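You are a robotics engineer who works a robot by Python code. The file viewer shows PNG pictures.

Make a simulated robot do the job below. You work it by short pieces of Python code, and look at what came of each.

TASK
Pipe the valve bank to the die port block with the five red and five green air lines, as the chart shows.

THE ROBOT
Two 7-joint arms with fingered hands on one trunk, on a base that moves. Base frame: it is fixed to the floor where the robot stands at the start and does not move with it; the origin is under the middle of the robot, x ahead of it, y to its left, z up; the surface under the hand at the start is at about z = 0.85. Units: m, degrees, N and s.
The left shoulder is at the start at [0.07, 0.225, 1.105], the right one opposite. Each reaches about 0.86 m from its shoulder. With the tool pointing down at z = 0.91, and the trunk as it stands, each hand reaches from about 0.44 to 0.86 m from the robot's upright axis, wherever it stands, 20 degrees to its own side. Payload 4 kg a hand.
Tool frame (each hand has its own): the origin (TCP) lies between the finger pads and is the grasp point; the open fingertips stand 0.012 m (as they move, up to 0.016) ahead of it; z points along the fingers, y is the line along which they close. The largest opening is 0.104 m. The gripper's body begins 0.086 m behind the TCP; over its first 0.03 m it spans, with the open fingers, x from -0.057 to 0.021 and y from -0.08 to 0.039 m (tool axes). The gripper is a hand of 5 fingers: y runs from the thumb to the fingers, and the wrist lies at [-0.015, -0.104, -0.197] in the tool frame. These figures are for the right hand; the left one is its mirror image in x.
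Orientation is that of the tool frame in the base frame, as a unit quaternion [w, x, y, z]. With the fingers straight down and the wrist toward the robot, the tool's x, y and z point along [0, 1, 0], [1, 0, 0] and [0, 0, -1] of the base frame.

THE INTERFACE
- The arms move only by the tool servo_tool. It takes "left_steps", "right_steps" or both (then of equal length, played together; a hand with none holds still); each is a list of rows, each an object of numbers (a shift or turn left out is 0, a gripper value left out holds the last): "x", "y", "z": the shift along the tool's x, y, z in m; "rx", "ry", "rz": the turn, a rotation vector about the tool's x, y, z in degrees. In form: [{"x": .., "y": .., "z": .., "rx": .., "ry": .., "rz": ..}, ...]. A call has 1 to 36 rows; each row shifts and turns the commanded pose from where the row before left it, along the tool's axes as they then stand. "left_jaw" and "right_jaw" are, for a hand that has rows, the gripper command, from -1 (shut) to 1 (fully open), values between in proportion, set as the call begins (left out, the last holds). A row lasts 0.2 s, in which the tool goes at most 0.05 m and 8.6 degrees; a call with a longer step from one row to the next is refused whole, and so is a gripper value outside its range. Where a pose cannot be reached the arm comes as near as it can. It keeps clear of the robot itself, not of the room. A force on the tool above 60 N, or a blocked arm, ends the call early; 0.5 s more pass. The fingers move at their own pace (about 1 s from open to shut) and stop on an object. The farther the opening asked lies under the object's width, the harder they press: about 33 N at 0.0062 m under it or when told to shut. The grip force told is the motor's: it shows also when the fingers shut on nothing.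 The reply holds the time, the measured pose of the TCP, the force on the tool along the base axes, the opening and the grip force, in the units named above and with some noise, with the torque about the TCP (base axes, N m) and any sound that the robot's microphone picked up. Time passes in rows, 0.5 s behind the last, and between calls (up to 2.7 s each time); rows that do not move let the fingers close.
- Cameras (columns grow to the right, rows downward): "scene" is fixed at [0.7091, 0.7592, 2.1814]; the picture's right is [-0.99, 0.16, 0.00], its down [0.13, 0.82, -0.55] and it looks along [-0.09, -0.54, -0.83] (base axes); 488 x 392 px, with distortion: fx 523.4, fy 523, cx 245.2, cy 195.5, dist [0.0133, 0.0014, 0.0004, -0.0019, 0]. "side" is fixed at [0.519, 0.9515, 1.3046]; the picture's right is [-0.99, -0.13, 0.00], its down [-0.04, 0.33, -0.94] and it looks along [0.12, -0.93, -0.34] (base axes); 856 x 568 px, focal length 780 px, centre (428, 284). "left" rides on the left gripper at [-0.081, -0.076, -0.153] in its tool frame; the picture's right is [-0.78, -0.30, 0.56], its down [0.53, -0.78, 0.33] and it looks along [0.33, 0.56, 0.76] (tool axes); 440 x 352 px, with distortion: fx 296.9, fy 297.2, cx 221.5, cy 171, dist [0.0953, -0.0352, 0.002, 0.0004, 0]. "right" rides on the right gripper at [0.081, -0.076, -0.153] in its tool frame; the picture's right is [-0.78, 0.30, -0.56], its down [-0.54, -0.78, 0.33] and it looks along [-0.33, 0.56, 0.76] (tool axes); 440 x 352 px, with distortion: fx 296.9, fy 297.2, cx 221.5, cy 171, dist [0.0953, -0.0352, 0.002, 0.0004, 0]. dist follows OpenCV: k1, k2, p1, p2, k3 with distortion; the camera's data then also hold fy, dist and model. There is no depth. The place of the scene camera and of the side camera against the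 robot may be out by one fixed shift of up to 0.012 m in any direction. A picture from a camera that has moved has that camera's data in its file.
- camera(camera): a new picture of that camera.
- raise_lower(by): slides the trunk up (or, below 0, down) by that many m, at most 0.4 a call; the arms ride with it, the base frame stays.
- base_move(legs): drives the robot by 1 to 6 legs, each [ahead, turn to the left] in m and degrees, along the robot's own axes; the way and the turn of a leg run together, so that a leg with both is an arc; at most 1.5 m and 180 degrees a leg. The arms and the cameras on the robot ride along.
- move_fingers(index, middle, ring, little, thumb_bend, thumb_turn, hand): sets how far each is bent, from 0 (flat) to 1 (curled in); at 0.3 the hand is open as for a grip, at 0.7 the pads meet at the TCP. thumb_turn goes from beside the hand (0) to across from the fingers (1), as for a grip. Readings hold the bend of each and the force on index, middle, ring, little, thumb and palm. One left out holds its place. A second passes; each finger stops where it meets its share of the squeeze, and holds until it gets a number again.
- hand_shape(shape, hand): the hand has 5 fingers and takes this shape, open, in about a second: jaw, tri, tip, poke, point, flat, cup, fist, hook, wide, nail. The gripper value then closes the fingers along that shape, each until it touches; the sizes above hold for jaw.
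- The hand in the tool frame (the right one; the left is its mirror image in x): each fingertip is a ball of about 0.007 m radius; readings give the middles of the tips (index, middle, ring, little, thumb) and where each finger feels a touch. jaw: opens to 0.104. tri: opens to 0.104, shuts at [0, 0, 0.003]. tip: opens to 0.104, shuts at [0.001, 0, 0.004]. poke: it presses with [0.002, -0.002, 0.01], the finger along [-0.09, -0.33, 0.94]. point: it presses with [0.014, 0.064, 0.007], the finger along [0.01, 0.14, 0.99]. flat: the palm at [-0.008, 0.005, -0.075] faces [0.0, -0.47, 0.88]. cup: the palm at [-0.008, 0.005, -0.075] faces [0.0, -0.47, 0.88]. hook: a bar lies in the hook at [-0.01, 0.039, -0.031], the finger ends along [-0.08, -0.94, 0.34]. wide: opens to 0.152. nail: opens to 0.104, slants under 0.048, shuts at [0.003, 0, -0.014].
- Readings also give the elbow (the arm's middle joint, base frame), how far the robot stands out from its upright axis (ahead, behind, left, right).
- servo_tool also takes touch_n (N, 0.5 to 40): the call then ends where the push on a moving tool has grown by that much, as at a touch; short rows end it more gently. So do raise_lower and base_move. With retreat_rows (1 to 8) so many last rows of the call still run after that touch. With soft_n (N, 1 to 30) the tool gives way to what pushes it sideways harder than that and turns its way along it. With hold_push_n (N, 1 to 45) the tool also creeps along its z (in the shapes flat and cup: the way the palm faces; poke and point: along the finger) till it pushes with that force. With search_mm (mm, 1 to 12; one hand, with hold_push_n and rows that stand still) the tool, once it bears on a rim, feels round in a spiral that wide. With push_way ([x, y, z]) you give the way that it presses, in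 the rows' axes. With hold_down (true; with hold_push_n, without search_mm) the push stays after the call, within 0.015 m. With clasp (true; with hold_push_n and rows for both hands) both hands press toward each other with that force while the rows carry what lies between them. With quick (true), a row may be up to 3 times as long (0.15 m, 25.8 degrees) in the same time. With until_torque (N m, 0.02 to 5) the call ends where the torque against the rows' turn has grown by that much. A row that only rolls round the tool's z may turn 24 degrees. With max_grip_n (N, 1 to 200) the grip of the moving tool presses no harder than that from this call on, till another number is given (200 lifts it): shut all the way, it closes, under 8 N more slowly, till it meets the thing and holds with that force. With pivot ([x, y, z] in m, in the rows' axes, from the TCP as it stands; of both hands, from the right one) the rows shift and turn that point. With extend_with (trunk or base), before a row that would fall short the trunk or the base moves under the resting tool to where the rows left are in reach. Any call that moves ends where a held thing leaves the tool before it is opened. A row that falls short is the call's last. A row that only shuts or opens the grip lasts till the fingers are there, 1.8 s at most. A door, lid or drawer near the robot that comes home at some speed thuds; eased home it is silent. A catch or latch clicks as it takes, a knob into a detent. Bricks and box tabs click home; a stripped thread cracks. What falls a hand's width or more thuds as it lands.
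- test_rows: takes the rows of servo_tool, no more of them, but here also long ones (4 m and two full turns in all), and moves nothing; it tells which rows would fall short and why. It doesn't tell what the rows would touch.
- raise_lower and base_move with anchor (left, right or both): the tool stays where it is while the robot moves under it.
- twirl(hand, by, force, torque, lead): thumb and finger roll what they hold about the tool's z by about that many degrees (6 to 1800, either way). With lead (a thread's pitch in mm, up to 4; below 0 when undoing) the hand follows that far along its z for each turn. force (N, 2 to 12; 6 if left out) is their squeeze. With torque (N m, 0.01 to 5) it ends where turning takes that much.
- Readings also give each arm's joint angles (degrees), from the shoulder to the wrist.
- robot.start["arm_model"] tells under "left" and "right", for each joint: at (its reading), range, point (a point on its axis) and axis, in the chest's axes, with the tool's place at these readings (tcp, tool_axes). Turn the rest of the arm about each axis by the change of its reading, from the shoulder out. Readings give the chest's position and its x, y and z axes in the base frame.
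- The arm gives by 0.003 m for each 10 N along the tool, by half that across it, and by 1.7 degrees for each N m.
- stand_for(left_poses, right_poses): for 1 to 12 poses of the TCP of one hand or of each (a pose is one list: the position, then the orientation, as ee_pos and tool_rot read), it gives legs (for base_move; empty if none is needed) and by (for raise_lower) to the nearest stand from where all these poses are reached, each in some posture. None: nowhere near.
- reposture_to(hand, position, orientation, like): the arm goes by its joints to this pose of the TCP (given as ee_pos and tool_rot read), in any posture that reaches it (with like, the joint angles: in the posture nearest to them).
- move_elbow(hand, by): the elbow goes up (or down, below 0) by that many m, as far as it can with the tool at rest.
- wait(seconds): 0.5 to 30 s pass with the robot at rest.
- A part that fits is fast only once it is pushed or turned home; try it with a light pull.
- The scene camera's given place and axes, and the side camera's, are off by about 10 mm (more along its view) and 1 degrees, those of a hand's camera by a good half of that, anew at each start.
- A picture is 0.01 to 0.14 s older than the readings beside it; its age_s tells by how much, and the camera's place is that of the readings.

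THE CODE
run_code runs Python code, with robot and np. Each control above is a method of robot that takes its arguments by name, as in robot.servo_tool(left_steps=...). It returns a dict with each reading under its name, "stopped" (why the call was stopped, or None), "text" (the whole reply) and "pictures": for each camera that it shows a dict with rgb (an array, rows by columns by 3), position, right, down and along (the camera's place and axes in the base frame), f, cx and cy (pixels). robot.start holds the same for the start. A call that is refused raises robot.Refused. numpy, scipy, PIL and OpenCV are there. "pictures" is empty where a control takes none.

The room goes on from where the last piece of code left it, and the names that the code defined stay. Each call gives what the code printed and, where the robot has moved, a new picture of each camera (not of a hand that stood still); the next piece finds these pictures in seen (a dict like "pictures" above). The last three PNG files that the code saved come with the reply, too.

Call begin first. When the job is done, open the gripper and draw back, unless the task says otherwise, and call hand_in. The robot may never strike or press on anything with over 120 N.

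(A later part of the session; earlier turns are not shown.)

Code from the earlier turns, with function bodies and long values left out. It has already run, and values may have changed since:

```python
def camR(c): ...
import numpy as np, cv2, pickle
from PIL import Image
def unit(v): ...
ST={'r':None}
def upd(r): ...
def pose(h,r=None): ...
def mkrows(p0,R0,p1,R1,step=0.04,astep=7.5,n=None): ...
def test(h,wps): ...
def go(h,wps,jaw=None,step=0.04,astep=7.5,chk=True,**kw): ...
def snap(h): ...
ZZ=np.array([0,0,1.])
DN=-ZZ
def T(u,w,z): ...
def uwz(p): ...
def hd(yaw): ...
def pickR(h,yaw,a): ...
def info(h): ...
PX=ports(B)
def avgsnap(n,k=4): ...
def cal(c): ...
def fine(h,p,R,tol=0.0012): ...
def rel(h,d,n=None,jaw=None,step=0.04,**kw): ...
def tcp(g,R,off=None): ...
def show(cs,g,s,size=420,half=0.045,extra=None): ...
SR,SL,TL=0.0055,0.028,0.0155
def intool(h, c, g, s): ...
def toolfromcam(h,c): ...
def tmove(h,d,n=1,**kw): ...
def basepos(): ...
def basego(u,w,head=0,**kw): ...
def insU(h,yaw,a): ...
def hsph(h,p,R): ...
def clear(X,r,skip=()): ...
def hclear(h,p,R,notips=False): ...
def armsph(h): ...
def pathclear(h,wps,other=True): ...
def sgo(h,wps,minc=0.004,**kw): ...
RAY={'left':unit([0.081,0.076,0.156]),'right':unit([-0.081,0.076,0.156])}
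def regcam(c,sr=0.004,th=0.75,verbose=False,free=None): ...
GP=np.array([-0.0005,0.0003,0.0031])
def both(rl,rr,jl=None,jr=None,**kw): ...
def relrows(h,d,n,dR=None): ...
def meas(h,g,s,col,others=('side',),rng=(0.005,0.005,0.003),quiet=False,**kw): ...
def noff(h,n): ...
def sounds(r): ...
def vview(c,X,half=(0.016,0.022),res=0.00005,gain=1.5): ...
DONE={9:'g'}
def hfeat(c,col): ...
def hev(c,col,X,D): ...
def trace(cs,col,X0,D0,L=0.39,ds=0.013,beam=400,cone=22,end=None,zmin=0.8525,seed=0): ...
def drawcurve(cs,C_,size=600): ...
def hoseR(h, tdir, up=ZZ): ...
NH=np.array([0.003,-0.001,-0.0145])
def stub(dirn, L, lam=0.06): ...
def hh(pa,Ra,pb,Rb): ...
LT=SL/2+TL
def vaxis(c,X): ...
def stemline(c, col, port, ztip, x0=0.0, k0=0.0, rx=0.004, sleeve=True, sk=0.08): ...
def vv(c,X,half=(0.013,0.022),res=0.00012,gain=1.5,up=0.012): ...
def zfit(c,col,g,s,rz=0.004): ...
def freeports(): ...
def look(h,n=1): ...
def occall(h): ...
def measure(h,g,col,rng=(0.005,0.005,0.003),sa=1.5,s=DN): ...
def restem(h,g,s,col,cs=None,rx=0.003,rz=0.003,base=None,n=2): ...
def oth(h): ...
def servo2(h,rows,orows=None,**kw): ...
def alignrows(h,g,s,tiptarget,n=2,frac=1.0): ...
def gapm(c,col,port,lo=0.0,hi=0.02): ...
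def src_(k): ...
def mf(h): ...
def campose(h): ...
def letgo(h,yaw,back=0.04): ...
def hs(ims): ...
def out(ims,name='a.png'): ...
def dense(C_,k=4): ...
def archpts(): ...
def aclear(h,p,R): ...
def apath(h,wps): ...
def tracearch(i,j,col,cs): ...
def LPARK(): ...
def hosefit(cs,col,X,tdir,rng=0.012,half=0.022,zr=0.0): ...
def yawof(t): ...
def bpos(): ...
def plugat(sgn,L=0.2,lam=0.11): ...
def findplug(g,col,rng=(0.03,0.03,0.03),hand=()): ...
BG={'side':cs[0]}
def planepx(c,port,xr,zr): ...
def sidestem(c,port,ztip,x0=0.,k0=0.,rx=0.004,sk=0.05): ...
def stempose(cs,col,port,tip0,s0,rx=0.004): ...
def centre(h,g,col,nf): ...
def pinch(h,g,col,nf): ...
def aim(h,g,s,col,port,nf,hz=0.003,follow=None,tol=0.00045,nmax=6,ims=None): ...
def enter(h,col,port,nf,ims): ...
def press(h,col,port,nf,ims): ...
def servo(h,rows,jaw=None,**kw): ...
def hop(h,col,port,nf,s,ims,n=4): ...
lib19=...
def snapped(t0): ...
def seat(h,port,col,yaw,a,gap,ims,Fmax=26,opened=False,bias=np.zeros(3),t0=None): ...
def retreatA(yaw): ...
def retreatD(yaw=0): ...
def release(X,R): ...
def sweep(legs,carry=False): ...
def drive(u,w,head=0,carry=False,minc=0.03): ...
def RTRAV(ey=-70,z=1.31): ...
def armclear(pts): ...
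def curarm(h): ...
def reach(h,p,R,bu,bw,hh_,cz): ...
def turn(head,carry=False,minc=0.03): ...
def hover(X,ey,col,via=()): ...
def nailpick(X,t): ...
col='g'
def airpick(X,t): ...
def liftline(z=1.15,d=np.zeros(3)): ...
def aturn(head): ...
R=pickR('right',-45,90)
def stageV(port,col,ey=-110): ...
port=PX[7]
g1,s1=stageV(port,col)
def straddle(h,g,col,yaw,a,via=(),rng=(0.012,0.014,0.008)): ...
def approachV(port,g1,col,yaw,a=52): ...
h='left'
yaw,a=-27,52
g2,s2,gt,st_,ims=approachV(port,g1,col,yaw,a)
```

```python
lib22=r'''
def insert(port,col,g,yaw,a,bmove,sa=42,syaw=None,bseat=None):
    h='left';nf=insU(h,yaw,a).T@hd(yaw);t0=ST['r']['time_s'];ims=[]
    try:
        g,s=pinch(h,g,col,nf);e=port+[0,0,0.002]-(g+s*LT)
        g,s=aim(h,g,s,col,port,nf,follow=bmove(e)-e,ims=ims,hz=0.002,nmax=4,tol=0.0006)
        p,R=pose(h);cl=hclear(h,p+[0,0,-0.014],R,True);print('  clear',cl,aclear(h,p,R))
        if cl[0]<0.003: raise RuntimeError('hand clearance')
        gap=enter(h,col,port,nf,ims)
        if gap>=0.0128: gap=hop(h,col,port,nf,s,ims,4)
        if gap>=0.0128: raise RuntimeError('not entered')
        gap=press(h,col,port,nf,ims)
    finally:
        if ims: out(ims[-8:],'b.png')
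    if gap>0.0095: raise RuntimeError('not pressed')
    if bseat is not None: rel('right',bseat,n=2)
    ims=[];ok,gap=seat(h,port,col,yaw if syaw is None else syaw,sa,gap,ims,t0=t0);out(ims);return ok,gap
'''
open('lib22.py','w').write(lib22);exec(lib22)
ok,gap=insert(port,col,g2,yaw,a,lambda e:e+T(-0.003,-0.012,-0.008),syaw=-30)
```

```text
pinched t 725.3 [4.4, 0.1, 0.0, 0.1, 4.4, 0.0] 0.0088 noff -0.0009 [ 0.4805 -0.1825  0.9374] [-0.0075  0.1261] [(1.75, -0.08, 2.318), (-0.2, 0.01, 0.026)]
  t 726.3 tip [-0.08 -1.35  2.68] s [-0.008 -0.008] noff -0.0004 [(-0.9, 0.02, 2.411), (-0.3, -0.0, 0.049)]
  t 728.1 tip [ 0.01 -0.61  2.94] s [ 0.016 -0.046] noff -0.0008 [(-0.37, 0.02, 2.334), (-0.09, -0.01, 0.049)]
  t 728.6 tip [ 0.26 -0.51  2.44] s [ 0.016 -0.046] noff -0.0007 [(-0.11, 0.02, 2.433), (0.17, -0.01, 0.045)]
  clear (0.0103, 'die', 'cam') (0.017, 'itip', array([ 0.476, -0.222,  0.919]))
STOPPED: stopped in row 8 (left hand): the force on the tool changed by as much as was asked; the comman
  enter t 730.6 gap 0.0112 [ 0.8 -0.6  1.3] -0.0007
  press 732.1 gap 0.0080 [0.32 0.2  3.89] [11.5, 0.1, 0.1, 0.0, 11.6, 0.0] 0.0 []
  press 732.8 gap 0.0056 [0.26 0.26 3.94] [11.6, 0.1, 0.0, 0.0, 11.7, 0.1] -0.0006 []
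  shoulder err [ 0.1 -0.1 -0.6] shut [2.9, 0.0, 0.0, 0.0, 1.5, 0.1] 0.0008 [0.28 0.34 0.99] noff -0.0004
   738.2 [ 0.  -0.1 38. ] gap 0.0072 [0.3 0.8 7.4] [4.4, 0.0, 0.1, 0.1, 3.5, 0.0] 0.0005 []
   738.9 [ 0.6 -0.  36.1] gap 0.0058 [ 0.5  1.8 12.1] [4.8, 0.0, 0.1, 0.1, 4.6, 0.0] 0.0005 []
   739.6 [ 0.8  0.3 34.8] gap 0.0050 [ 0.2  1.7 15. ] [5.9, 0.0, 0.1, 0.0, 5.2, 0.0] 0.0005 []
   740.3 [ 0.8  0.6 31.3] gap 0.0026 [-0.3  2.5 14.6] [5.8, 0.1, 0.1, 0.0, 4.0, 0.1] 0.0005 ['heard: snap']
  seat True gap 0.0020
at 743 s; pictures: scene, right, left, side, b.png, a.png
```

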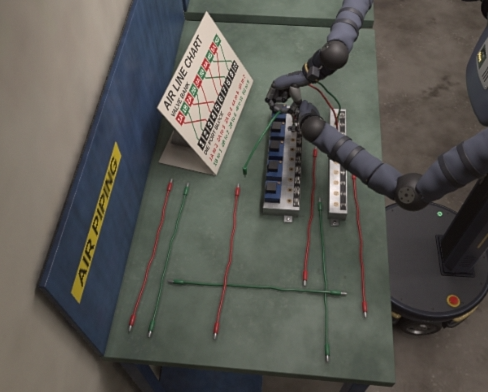

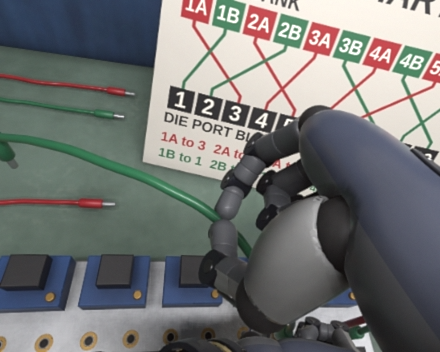

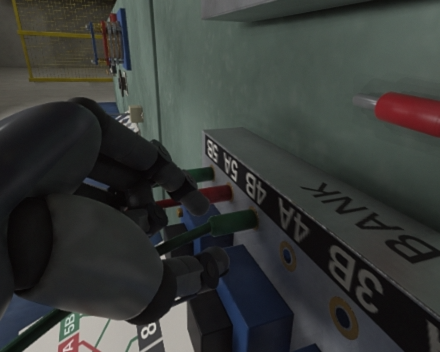

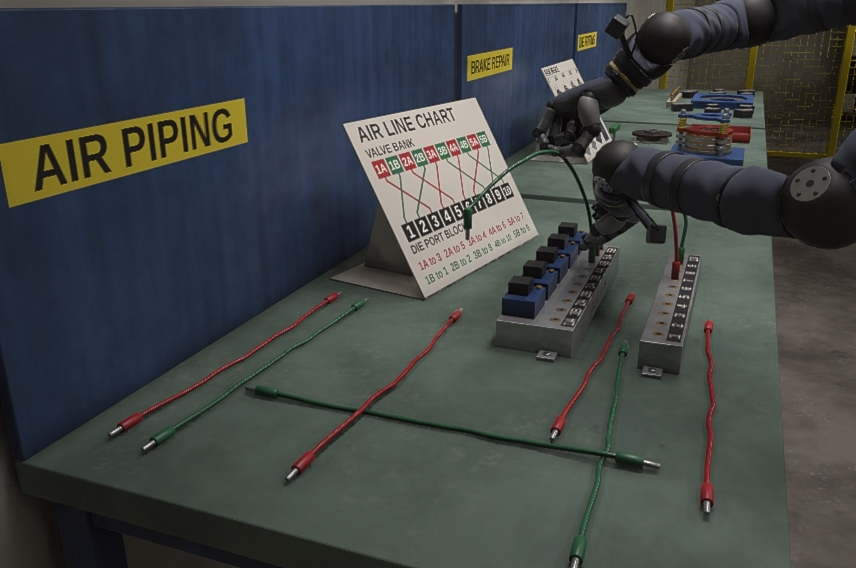

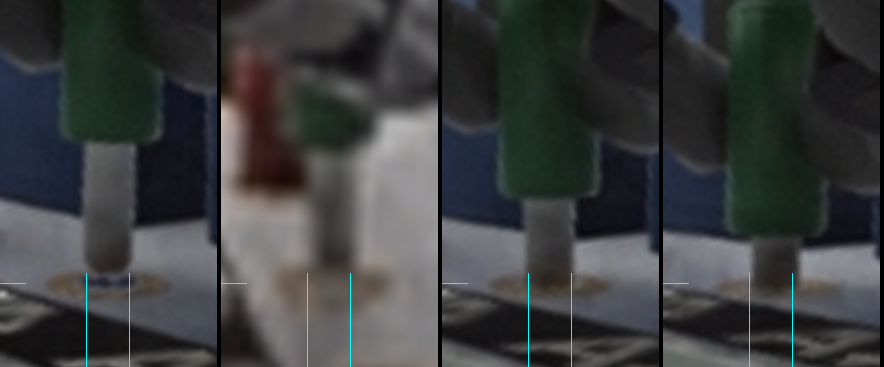

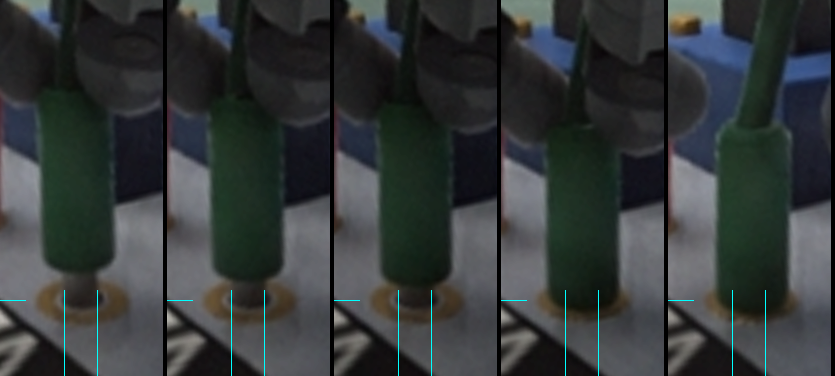

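```python
DONE[7]='g';retreatA(-30)
BG['side']=cal(avgsnap('side',4));port=PX[19];print(uwz(bpos()))
def BP(u,w,z,ey,tau): R=pickR('right',ey,90+tau);return tcp(T(u,w,z),R,NH),R
wps=[BP(0.475,-0.15,1.103,-45,25),BP(0.45,-0.19,1.106,-5,25),BP(0.44,-0.215,1.103,22,20)]
print(apath('right',wps),test('right',wps)[:200])
sgo('right',wps,step=0.008,astep=3,touch_n=5);upd(robot.wait(seconds=2.5));info('right')
g0=plugat(1,0.2,0.125);g1,s1,cs=findplug(g0,col,(0.03,0.05,0.03));print(uwz(g0),uwz(g1),s1,uwz(g1-port));out([show(cs,g1,DN,400,0.12)])
```

```text
[ 0.5187 -0.0904  1.0857]
(0.0, 'itip', array([ 0.433, -0.199,  1.075])) every row is in reach
right fingertips at the last pose, as now bent (base frame): [[0.372, -0.309, 1.103], [0.403, -0.312, 1.141], [0.42, -0.313, 1.142], [0.433, -0.311, 1.142], [0.377, -0.324, 1.102
right uwz [ 0.4383 -0.2151  1.0889] q [77.7, 23.3, -79.7, 56.9, 118.3, -96.8, -69.2] elb [ 0.2849 -0.4386  1.2822] F [0.9, 0.2, -0.9] w 0.0 ff [0.0, 0.0, 0.1, 0.0, 0.0, 0.0] chest [-0.0969 -0.1108  1.3445]
[ 0.2786 -0.281   1.0165] [ 0.2636 -0.265   1.0225] 1.0316677689552307 [-0.0778 -0.0051  0.1322]
at 761 s; pictures: scene, right, left, side, a.png
```

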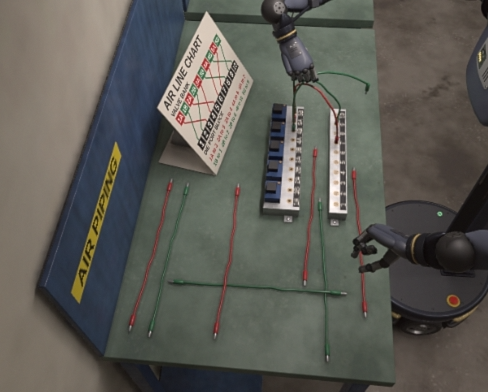

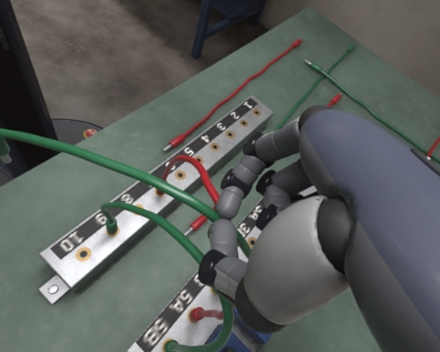

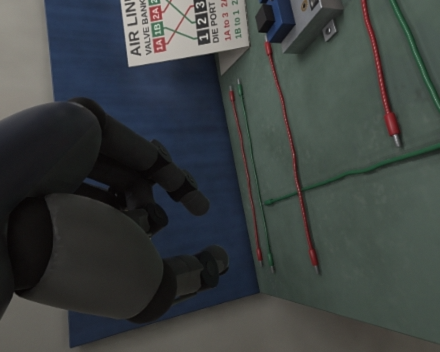

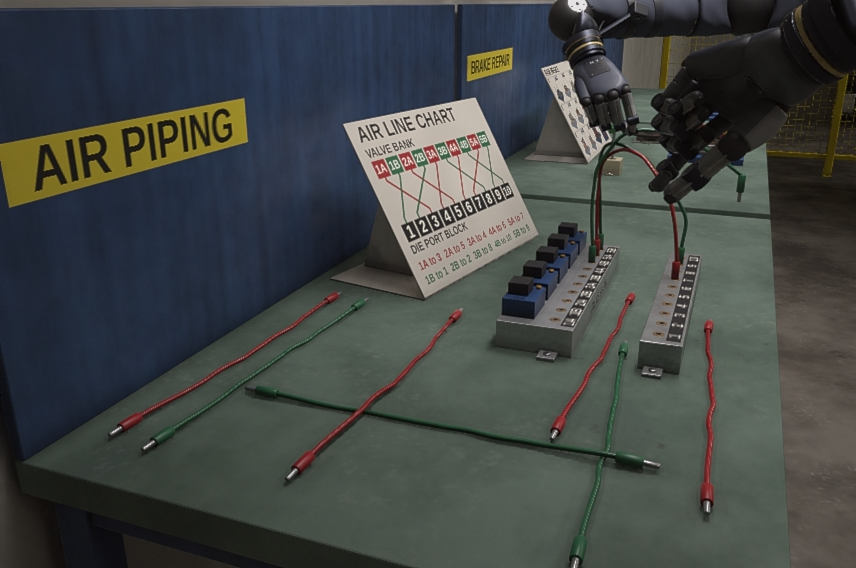

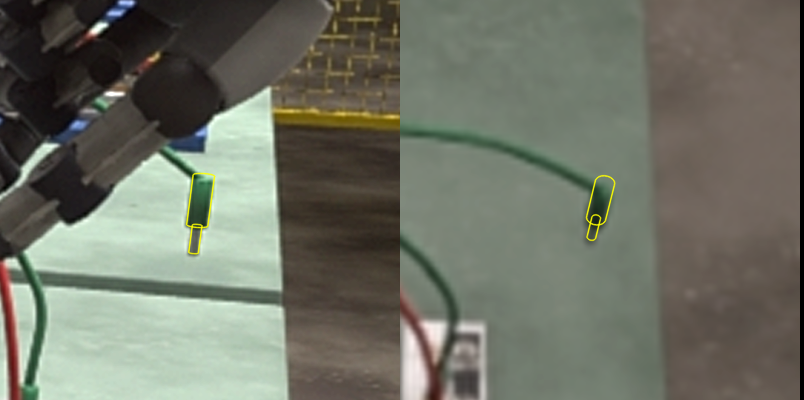

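```python
lib23=r'''
def camvec(c,X): return camR(c)@(X-c['position'])
def mono(h,col,port,tc,sc_,hdg,n=2,ztip=None):
    # stem tip from the hand camera alone: kept in the camera's frame, free to swing along the heading
    T_=[]
    for i in range(n):
        c=regcam(cal(snap(h)),free=freeports());t0=c['position']+camR(c).T@tc;s=camR(c).T@sc_
        if ztip is not None: t0[2]=port[2]+ztip
        v=vaxis(c,port);x,kk,v,q=stemline(c,col,port,t0[2]-port[2],(t0-port)@v,-(s@v),0.0025,sleeve=True,sk=0.08)
        y=np.cross(ZZ,hdg);Cv=np.outer(hdg,hdg)*0.8**2+np.outer(y,y)*0.35**2;K=Cv@v/(v@Cv@v+0.1**2);d=x-(t0-port)@v
        T_.append(t0+K*d)
    return np.mean(T_,0),s,c,round(float(d)*1e3,2)
def blindin(h,g,s,col,port,nf,yaw,ims):
    cs=look(h,3);g,s,cs,q=restem(h,g,s,col,cs=cs,base=port+T(-0.008,0,0),rx=0.002);tcs=[camvec(cs[0],g+s*LT)]
    g,s,cs,q=restem(h,g,s,col,base=port+T(-0.008,0,0),rx=0.002);tcs.append(camvec(cs[0],g+s*LT));tc=np.mean(tcs,0);sc_=camR(cs[0])@s;tip=g+s*LT
    print('  ref',np.round(uwz(tip-port)*1e3,2),np.round((tcs[0]-tcs[1])*1e3,2))
    for i in range(4):
        e=port+[0,0,0.002]-tip
        if np.linalg.norm(e[:2])<0.0006 and i: break
        servo(h,relrows(h,e*(0.9 if i==0 else 0.7),1)+[{}]);tip,s,c,d=mono(h,col,port,tc,sc_,hd(yaw));print('  t',ST['r']['time_s'],'mono',np.round(uwz(tip-port)*1e3,2),d)
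    gap=enter(h,col,port,nf,ims);ray=unit((port-c['position'])*[1,1,0]);tried=[]
    for k in range(6):
        if gap<0.0128: break
        tip,s,c,d=mono(h,col,port,tc,sc_,hd(yaw),ztip=0.0003);m=(tip-port)*[1,1,0];v=vaxis(c,port)
        if abs(m@v)<0.0006: tried.append(m@ray)
        cand=np.arange(-0.003,0.0031,0.0001);w_=np.exp(-0.5*(cand/0.0012)**2)
        for t in tried: w_*=1-np.exp(-0.5*((cand-t)/0.0006)**2)
        o=cand[w_.argmax()];e=ray*o-m;print('  miss',np.round(uwz(m)*1e3,2),'lat %.2f ray %.2f -> try %.2f'%(m@v*1e3,m@ray*1e3,o*1e3),d,'noff',noff(h,nf))
        p,R=pose(h);up=ZZ*0.003;servo(h,mkrows(p,R,p+up+0.4*e,R)+mkrows(p,R,p+0.45*e,R));gap=enter(h,col,port,nf,ims)
        if ST['r'][h+'_finger forces'][0]<1: raise RuntimeError('lost the sleeve')
    return gap
def insertB(port,col,g,yaw,a,bmove,sa=42,syaw=None,bseat=None):
    h='left';nf=insU(h,yaw,a).T@hd(yaw);t0=ST['r']['time_s'];ims=[];po=port+T(-0.008,0,0)
    try:
        g,s=pinch(h,g,col,nf);e=po+[0,0,0.003]-(g+s*LT)
        g,s=aim(h,g,s,col,po,nf,follow=bmove(e)-e,ims=ims,hz=0.003,nmax=3,tol=0.0018)
        p,R=pose(h);cl=hclear(h,p+[0,0,-0.014],R,True);print('  clear',cl,aclear(h,p,R))
        if cl[0]<0.003: raise RuntimeError('hand clearance')
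        gap=blindin(h,g,s,col,port,nf,yaw,ims)
        if gap>=0.0128: raise RuntimeError('not entered')
        gap=press(h,col,port,nf,ims)
    finally:
        if ims: out(ims[-8:],'b.png')
    if gap>0.0095: raise RuntimeError('not pressed')
    if bseat is not None: rel('right',bseat,n=2)
    ims=[];ok,gap=seat(h,port,col,yaw if syaw is None else syaw,sa,gap,ims,t0=t0);out(ims);return ok,gap
'''
open('lib23.py','w').write(lib23);exec(lib23)
wps=[BP(0.445,-0.228,1.096,22,-15)];print(apath('right',wps))
sgo('right',wps,step=0.008,astep=3,touch_n=5);upd(robot.wait(seconds=2.5));info('right');print(mf('right'))
g0=plugat(1,0.2,0.125);g1,s1,cs=findplug(g0,col,(0.03,0.04,0.03));print(uwz(g0),uwz(g1),s1,uwz(g1-port));out([show(cs,g1,DN,400,0.12)])
```

```text
(-0.007, 'ttip', array([ 0.454, -0.235,  1.076]))
right uwz [ 0.4511 -0.2242  1.0818] q [71.5, 43.8, -74.7, 89.8, 107.8, -66.5, -77.7] elb [ 0.2245 -0.5405  1.2708] F [-0.9, 0.7, -1.3] w 0.0 ff [0.0, 0.1, 0.1, 0.1, 0.1, 0.0] chest [-0.0965 -0.1116  1.3442]
[-0.19 -0.09 -0.34]
[ 0.3203 -0.2784  0.9407] [ 0.3068 -0.2734  0.9457] 1.1036251783370972 [-0.0345 -0.0136  0.0553]
at 767 s; pictures: scene, right, side, a.png
```

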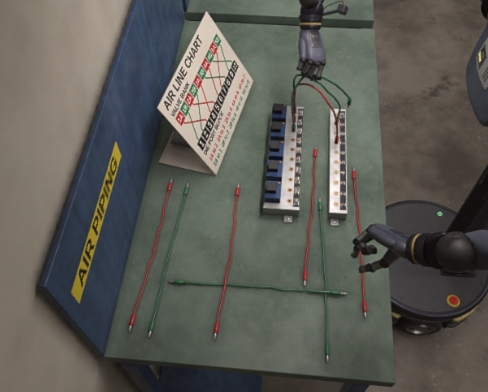

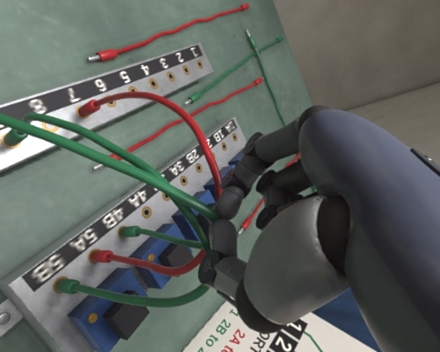

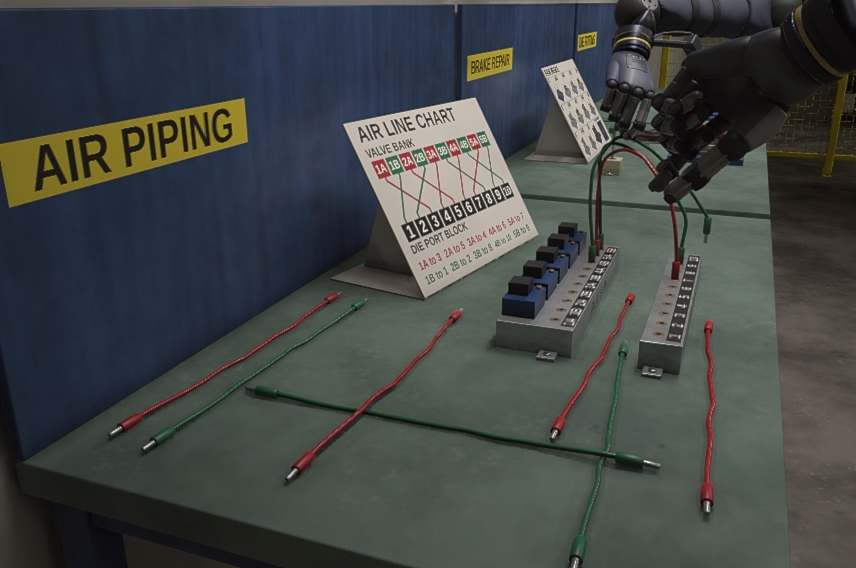

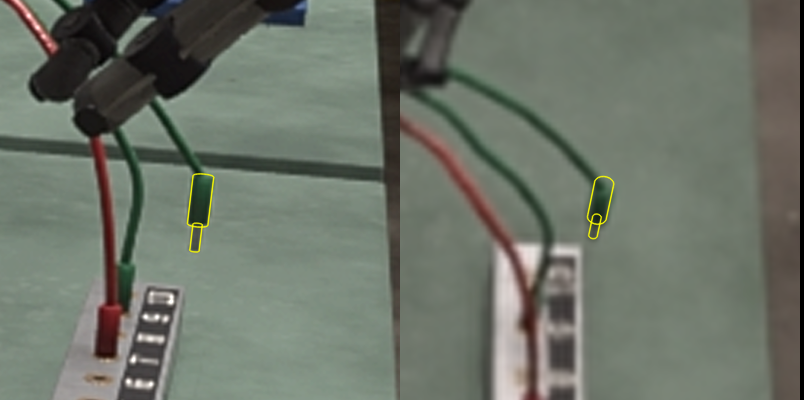

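```python
for yaw in(-5,0,8):
    a=52;R=insU('left',yaw,a);via=[(T(0.30,0.12,1.07),insU(h,5,45)),(g1+T(-0.05,0.14,0.04)-R@GP,R)]
    w_=via+[(g1-R@(GP+0.045*RAY[h]),R),(g1-R@GP,R),(port+[0,0,0.02]-R@GP,R),(port+[0,0,0.04]-insU(h,yaw,42)@GP,insU(h,yaw,42))];print(yaw,test(h,w_)[:160],apath(h,w_),pathclear(h,w_),aclear(h,port+[0,0,0.02]-R@GP,R))
```

```text
-5 every row is in reach
left fingertips at the last pose, as now bent (base frame): [[0.266, -0.352, 0.93], [0.246, -0.323, 0.973], [0.254, -0.322, 0.991], [0.259 (-0.002, 'tip_', array([ 0.339, -0.226,  0.936])) (0.0264, 'die', 'ipip') (-0.0, 'tip_', array([ 0.34 , -0.225,  0.923]))
0 every row is in reach
left fingertips at the last pose, as now bent (base frame): [[0.267, -0.352, 0.93], [0.245, -0.325, 0.973], [0.253, -0.324, 0.99], [0.258, (0.0, 'tip_', array([ 0.339, -0.226,  0.939])) (0.0265, 'die', 'ipip') (0.002, 'tip_', array([ 0.34 , -0.225,  0.923]))
8 left hand would fall short: row 4, 5, 6, 7, 8, 9, 10, 11 (row 4: joint 1, 4 at its end (1 is at the shoulder); short by 0.022 m and 1.0 degrees; another posture (0.004, 'tip_', array([ 0.339, -0.226,  0.939])) (0.0269, 'die', 'ipip') (0.006, 'tip_', array([ 0.34 , -0.225,  0.923]))
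at 767 s; pictures: scene, side
```

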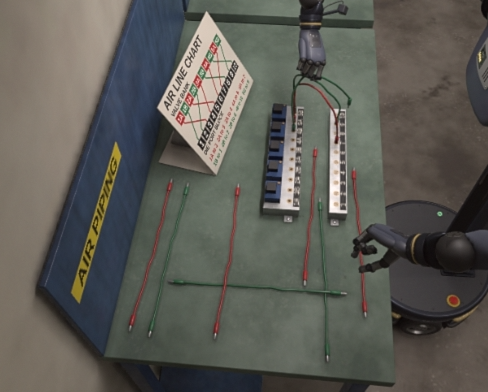

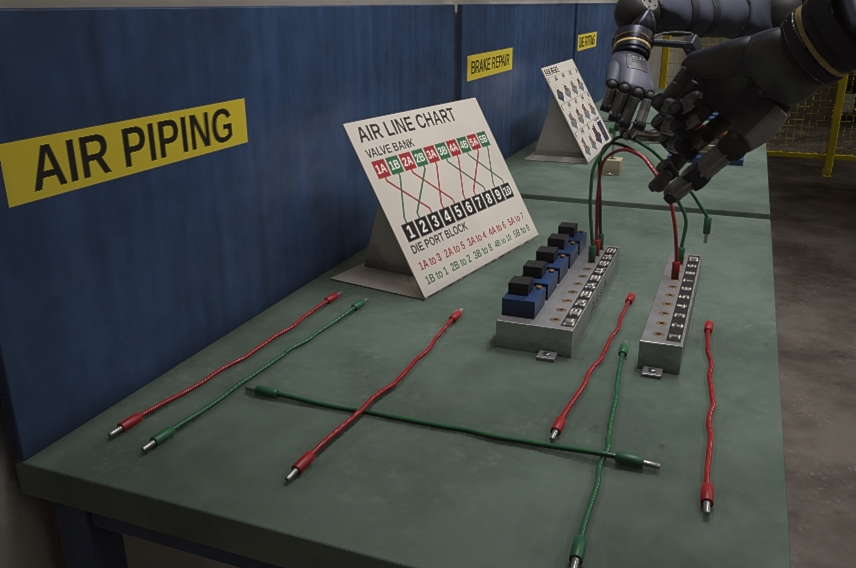

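```python
b0=bpos();r=upd(robot.base_move(legs=[[-0.04,0]],anchor='right'));print(basepos(),r['stopped'],uwz(bpos()-b0),mf('right'))
if np.linalg.norm(bpos()-b0)>0.002: rel('right',b0-bpos(),n=2)
upd(robot.wait(seconds=1.5));g1,s1,cs=findplug(g1,col,(0.012,0.015,0.01));print(uwz(g1),s1)
yaw,a=6,52;R=insU('left',yaw,a);via=[(T(0.28,0.12,1.07),insU(h,5,45)),(g1+T(-0.055,0.14,0.04)-R@GP,R)]
w_=via+[(g1-R@(GP+0.045*RAY[h]),R),(g1-R@GP,R),(port+[0,0,0.02]-R@GP,R),(port+[0,0,0.04]-insU(h,yaw,42)@GP,insU(h,yaw,42))];t_=test(h,w_);print(t_[:160]);assert t_.startswith('every')
g2,s2,gt,st_,ims=straddle(h,g1,col,yaw,a,via=via);out(ims);info('left')
```

```text
(array([-0.1344, -0.111 ]), 1.421198097592594) None [0.0014 0.     0.    ] [-1.   0.9 -0.3]
[ 0.3083 -0.2734  0.9472] 1.0051260888576508
every row is in reach
left fingertips at the last pose, as now bent (base frame): [[0.268, -0.351, 0.929], [0.243, -0.326, 0.973], [0.251, -0.324, 0.99], [0.256
  arch clearance (0.035, 'ttip', array([ 0.339, -0.226,  0.949]))
  t 777.9 sleeve [ 0.3083 -0.2703  0.9474] [0.0015 0.0073] tool [0.0199 0.0157 0.0396] 0.3 [128, 54] 1.27
  restem [ 0.3083 -0.2702  0.9476] [(0.1, 0.0, 5.826), (0.0, 0.0, 0.025)]
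  t 780.0 sleeve [ 0.3081 -0.2702  0.9471] [-0. -0.] n,y,s: -0.0000 0.0002 -0.0016 [(-0.1, 0.0, 5.766), (-0.2, 0.0, 0.03)]
left uwz [ 0.3063 -0.2707  0.9477] q [27.0, 3.9, -77.6, 97.5, -17.1, -55.1, -12.3] elb [0.0839 0.1219 1.0508] F [-0.9, -0.6, 0.4] w 0.0248 ff [0.0, 0.0, 0.0, 0.0, 0.1, 0.0] chest [-0.1355 -0.1118  1.3432]
at 780 s; pictures: scene, left, side, a.png
```

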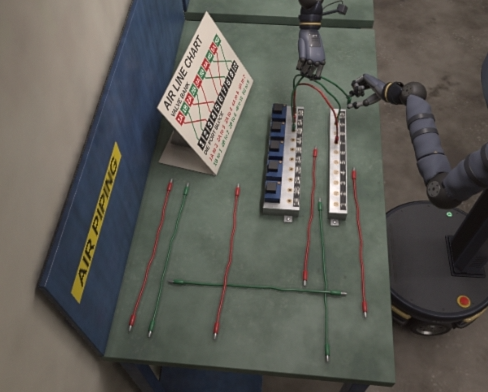

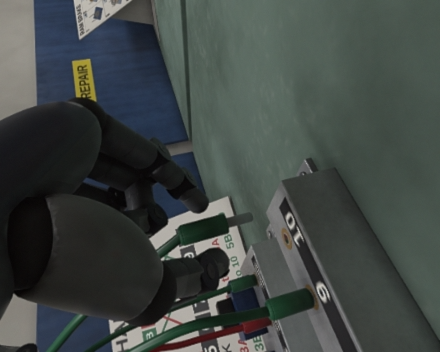

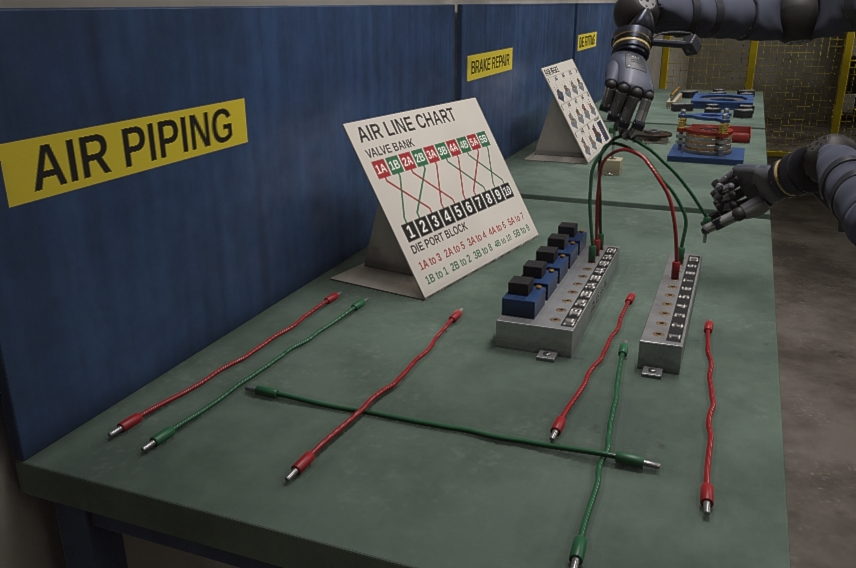

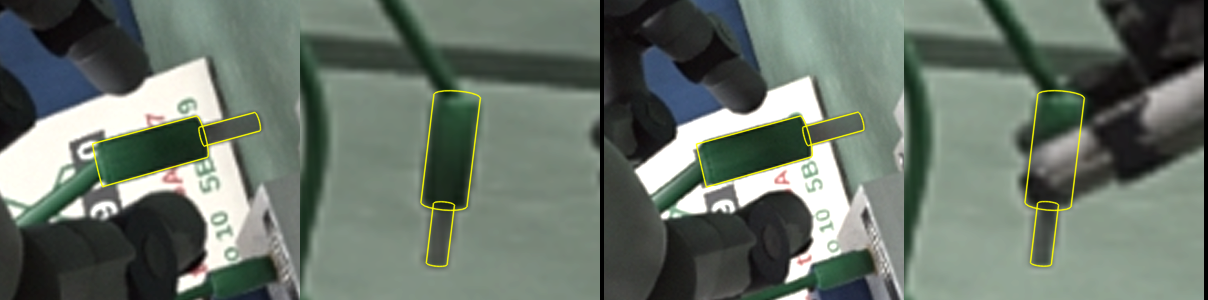

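```python
lib23=lib23.replace("e=po+[0,0,0.003]-(g+s*LT)","e=po+[0,0,0.0055]-(g+s*LT)").replace("ims=ims,hz=0.003,nmax=3","ims=ims,hz=0.0055,nmax=3").replace("e=port+[0,0,0.002]-tip","e=port+[0,0,0.0028]-tip").replace("p+[0,0,-0.014]","p+[0,0,-0.017]")
open('lib23.py','w').write(lib23);exec(lib23)
lib19=lib19.replace("jaw=-0.6,","jaw=JO[0],");JO=[-0.66];open('lib19.py','w').write(lib19);exec(lib19)
ok,gap=insertB(port,col,g2,yaw,a,lambda e:T(-0.016,-0.006,-0.008),bseat=T(-0.006,0,0))
```

```text
pinched t 782.1 [4.5, 0.0, 0.1, 0.0, 4.4, 0.1] 0.0097 noff -0.0009 [ 0.3075 -0.271   0.9475] [0.0005 0.0097] [(-0.7, -0.01, 4.097), (-0.6, -0.0, 0.025)]
  t 783.4 tip [1.08 0.36 6.19] s [0.033 0.029] noff -0.0001 [(0.7, -0.04, 3.901), (1.1, -0.03, 0.028)]
  clear (0.0245, 'die', 'ipip') (0.009, 'ttip', array([ 0.34 , -0.225,  0.926]))
  ref [-6.92  0.36  6.19] [ 0.   -0.02  0.  ]
  t 784.0 mono [-0.56 -0.5   3.86] 0.2
  t 784.5 mono [ 0.75 -0.62  2.49] 0.05
  t 785.0 mono [-0.21  0.76  2.88] 0.2
  t 785.5 mono [-0.32  0.81  2.7 ] 0.2
STOPPED: stopped in row 8 (left hand): the force on the tool changed by as much as was asked; the comman
  enter t 787.6 gap 0.0206 [-0.7 -0.2  1.6] 0.0001
  miss [-0.39 -0.37  0.  ] lat -0.48 ray -0.24 -> try 0.90 0.55 noff 0.0001
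STOPPED: stopped in row 5 (left hand): the force on the tool changed by as much as was asked; the comman
  enter t 789.8 gap 0.0107 [ 0.1 -0.1  1.2] 0.0002
  press 791.2 gap 0.0104 [ 0.11 -0.49  3.52] [12.8, 0.1, 0.0, 0.0, 12.7, 0.0] -0.0003 []
  press 792.0 gap 0.0065 [ 0.01 -1.21  3.9 ] [13.0, 0.0, 0.1, 0.0, 12.8, 0.2] -0.0005 []
  shoulder err [-0.3 -0.3  0. ] shut [1.5, 0.0, 0.0, 0.1, 0.9, 0.1] 0.0 [-0.5   0.15  0.8 ] noff -0.0002
   797.7 [-1.4 -0.5 38.9] gap 0.0060 [0.1 0.4 7.2] [2.3, 0.1, 0.1, 0.1, 2.1, 0.0] 0.0 []
   798.5 [-0.8 -1.2 36.9] gap 0.0051 [ 0.2  0.7 12.2] [3.1, 0.0, 0.0, 0.0, 4.1, 0.0] 0.0 []
   799.2 [-1.3 -1.3 35.5] gap 0.0049 [-0.3  1.8 15.1] [4.7, 0.1, 0.0, 0.0, 5.1, 0.1] 0.0 []
   799.9 [-1.1 -1.2 30.6] gap 0.0002 [ 0.1  0.4 11.5] [5.2, 0.0, 0.0, 0.1, 3.4, 0.0] 0.0 ['heard: snap']
  seat True gap 0.0000
at 802 s; pictures: scene, right, left, side, b.png, a.png
```

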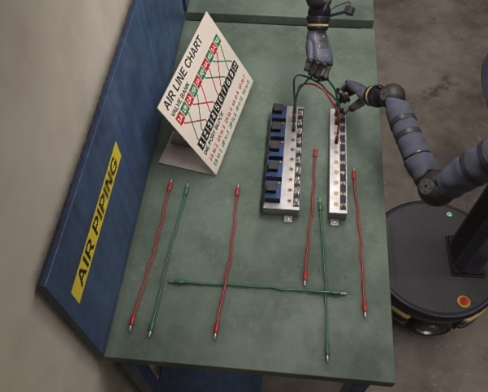

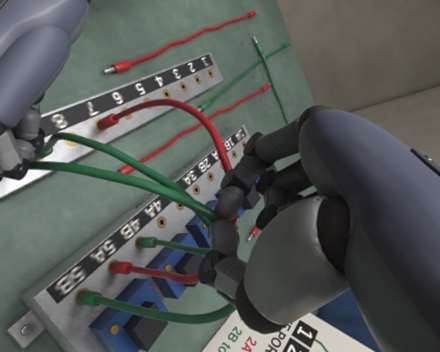

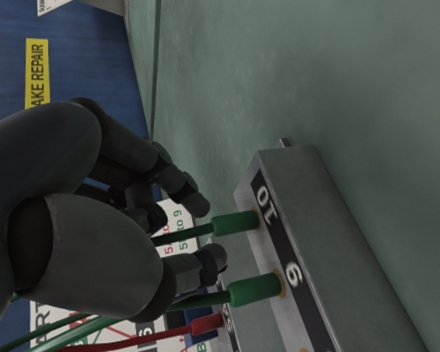

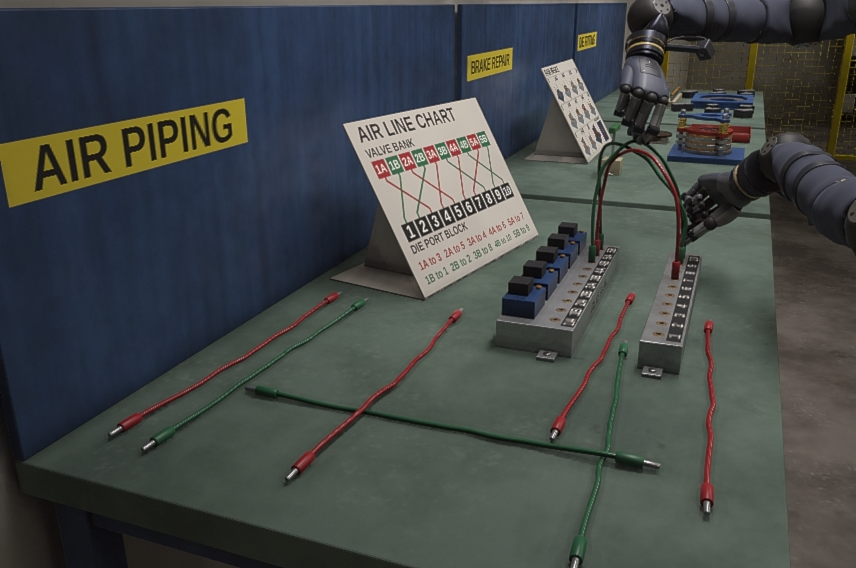

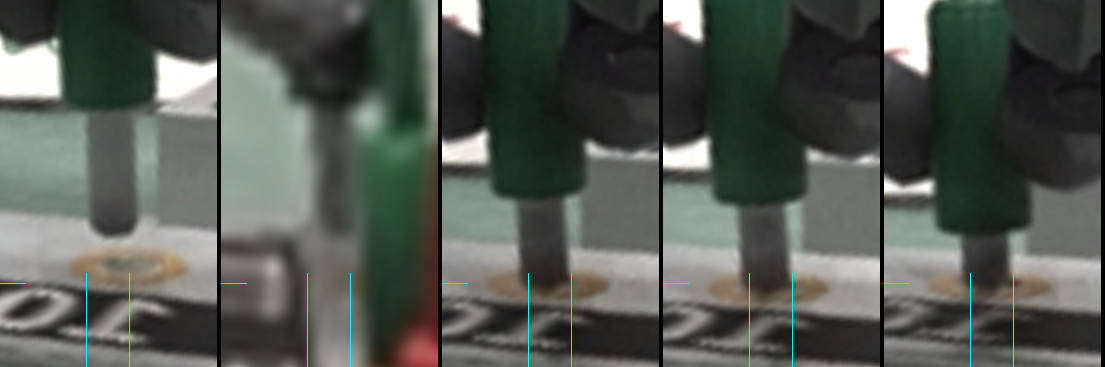

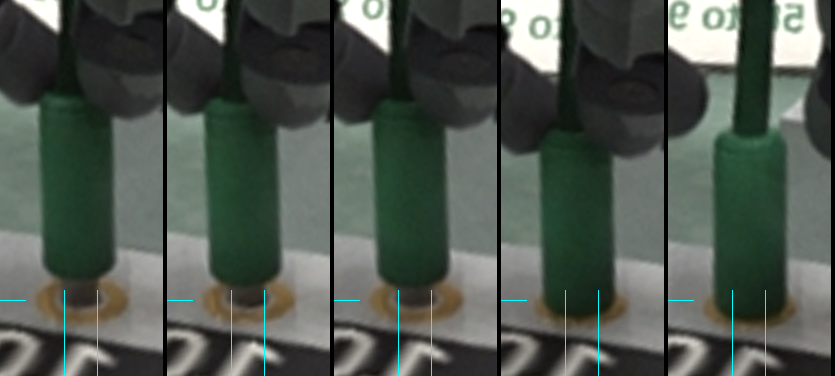

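```python
DONE[19]='g'
rel('left',T(-0.04,-0.004,0.006),n=3);p,R=pose('left');sgo('left',[(p+T(-0.015,0.11,0.05),R),LPARK()],step=0.035)
R=pickR('right',22,90);X=bpos()+[0,0,0.003]
go('right',[(tcp(X,R,NH),R)],step=0.008,astep=4,touch_n=6);print('B force',mf('right'))
r=servo('right',[{}]*4,jaw=-0.68,max_grip_n=200);r=rel('right',[0,0,0.03],n=5,touch_n=3);r=rel('right',[0,0,0.08],step=0.02);print(mf('right'),sounds(r))
lib24=r'''
GOFF=[0.0]
def gapk(h,col,port):
    c,pt,Rt=campose(h);est=(pt+Rt@GP-port)[2]-SL/2+GOFF[0];gv=gapm(c,col,port,est-0.0015,est+0.0025)
    return (gv if abs(gv-est)<0.003 else est),est,c
def enter(h,col,port,nf,ims):
    r=servo(h,relrows(h,[0,0,-0.013],9),touch_n=2.5);gap,est,c=gapk(h,col,port)
    print('  enter t',r['time_s'],'gap %.4f est %.4f'%(gap,est),mf(h),noff(h,nf));ims.append(vv(c,port));return gap
def pinch(h,g,col,nf):
    r=servo(h,[{}]*6,jaw=-1,max_grip_n=5)
    for i in range(3):
        if min(r[h+'_finger forces'][0],r[h+'_finger forces'][4])>2: break
        r=servo(h,[{}]*2)
    g,s,cs,q=restem(h,g,DN,col);pt,Rt=toolfromcam(h,cs[0]);GOFF[0]=float(np.clip((g-pt-Rt@GP)[2],-0.003,0.003))
    print('  pinched t',r['time_s'],r[h+'_finger forces'],r[h+'_grip_width'],'noff',noff(h,nf),uwz(g),uwz(s)[:2],q,'goff %.4f'%GOFF[0])
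    if r[h+'_finger forces'][0]<1.5: raise RuntimeError('no pinch')
    return g,s
def hop(h,col,port,nf,s,ims,n=4):
    for i in range(n):
        cs=look(h,2);tip,s,q=stempose(cs,col,port,port+[0,0,0.0003],s,0.003);e=port-tip;e[2]=0
        print('  miss',np.round(uwz(-e)*1e3,2),np.round(uwz(s)[:2],3),q,'noff',noff(h,nf));ims+=[vv(cs[1],port)]
        p,R=pose(h);up=ZZ*0.003
        servo(h,mkrows(p,R,p+up+0.4*e,R)+mkrows(p,R,p+0.45*e,R));gap=enter(h,col,port,nf,ims)
        if gap<0.0128: break
        if ST['r'][h+'_finger forces'][0]<1: raise RuntimeError('lost the sleeve')
    return gap
def retrace(pairs,hand=('right',)):
    cs=[cal(avgsnap('scene')),cal(avgsnap('side',2))]+[cal(snap(k)) for k in hand];o=[]
    for i,j,cl in pairs:
        Cv,sc_=tracearch(i,j,cl,cs);o.append(Cv);print(i,j,round(sc_,2),'apex',np.round(uwz(Cv[Cv[:,2].argmax()]),3))
    Image.fromarray(drawcurve(cs,np.vstack(o),450)).save('a.png')
'''
open('lib24.py','w').write(lib24);exec(lib24)
upd(robot.wait(seconds=1));retrace([(7,19,'g'),(8,16,'r')])
```

```text
B force [ 0.3 -0.7 -0.6]
[-0.1  0.5 -0.1] []
7 19 1.95 apex [ 0.428 -0.234  1.084]
8 16 2.76 apex [ 0.418 -0.211  1.072]
at 815 s; pictures: scene, right, left, side, a.png
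```

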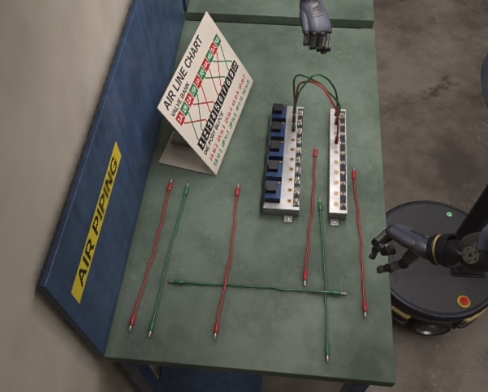

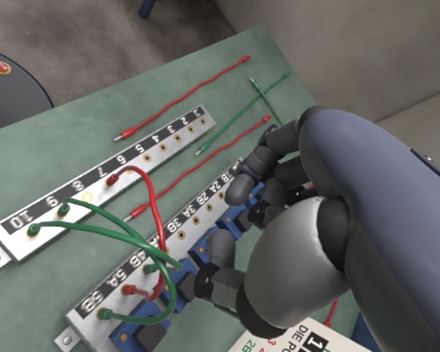

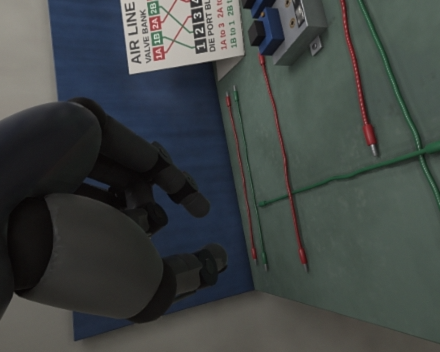

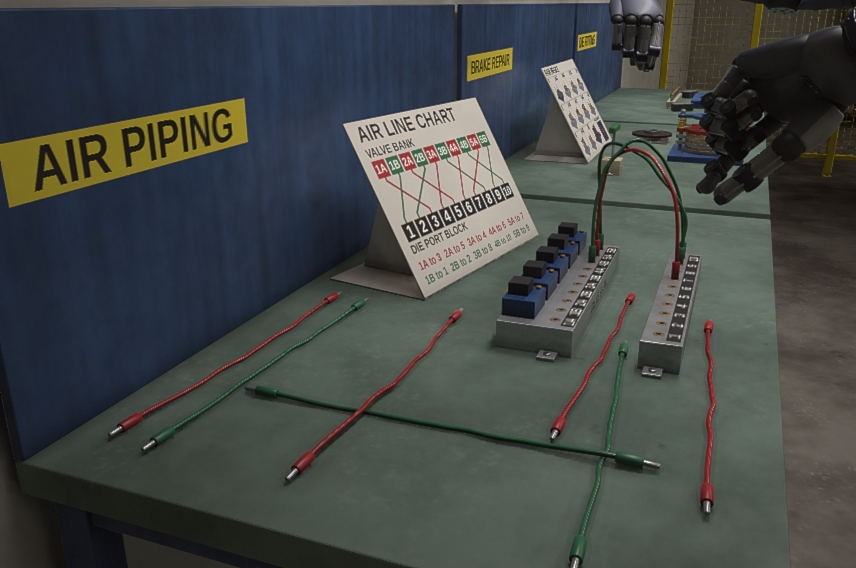

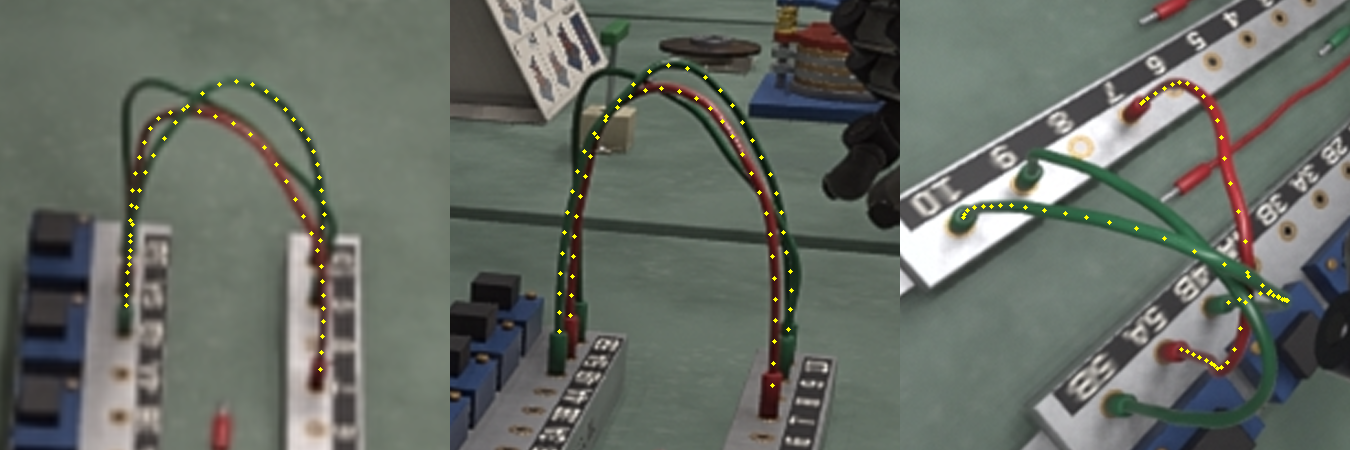

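```python
def hover(X,ey,col,via=()):
    R=pickR('right',ey,90);wps=list(via)+[(tcp(X+[0,0,0.16],R),R),(tcp(X+[0,0,0.05],R),R)];print(apath('right',wps))
    sgo('right',wps,jaw=-0.55,step=0.035);fine('right',*wps[-1],0.002);print('arm clearance',curarm('right'))
    c=regcam(cal(snap('right')),free=freeports());d=cal(avgsnap('side',3))
    X3,t3,s3=hosefit([c,d],col,X+[0,0,0.004],hd(ey),0.012,zr=0.009);X1,t1,s1=hosefit([c],col,X,hd(ey))
    print('both',uwz(X3),round(yawof(t3),1),round(s3,2),'| flat',uwz(X1),round(yawof(t1),1),round(s1,2))
    Image.fromarray(drawcurve([c,d],X3+np.linspace(-0.04,0.04,9)[:,None]*t3,450)).save('a.png');return X3,t3
sgo('right',[RTRAV(-60,1.25)])
drive(-0.125,0.0,60);col='r'
X3,t3=hover(T(0.632,0.25,0.853),-90,col,via=[(T(0.45,0.30,1.15),pickR('right',-60,90))]);info('right')
```

```text
sweep (0.168, 'arch')
base [[0.0, 83.78], [0.11, 0.0], [0.0, -25.2]] (array([-0.1215,  0.0037]), 57.421198097592594) None []
(0.383, 'wrist', array([ 0.478, -0.182,  0.974]))
arm clearance 0.2
both [0.6314 0.25   0.854 ] -90.0 0.94 | flat [0.632 0.25  0.853] -88.0 0.75
right uwz [0.6319 0.2486 0.8907] q [66.3, 49.4, -98.7, 60.9, 44.8, -54.3, 95.7] elb [ 0.418  -0.0111  1.2482] F [0.4, 0.0, 0.1] w 0.0241 ff [0.1, 0.1, 0.0, 0.1, 0.0, 0.0] chest [-0.1209  0.001   1.3418]
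at 828 s; pictures: scene, right, left, side, a.png
```

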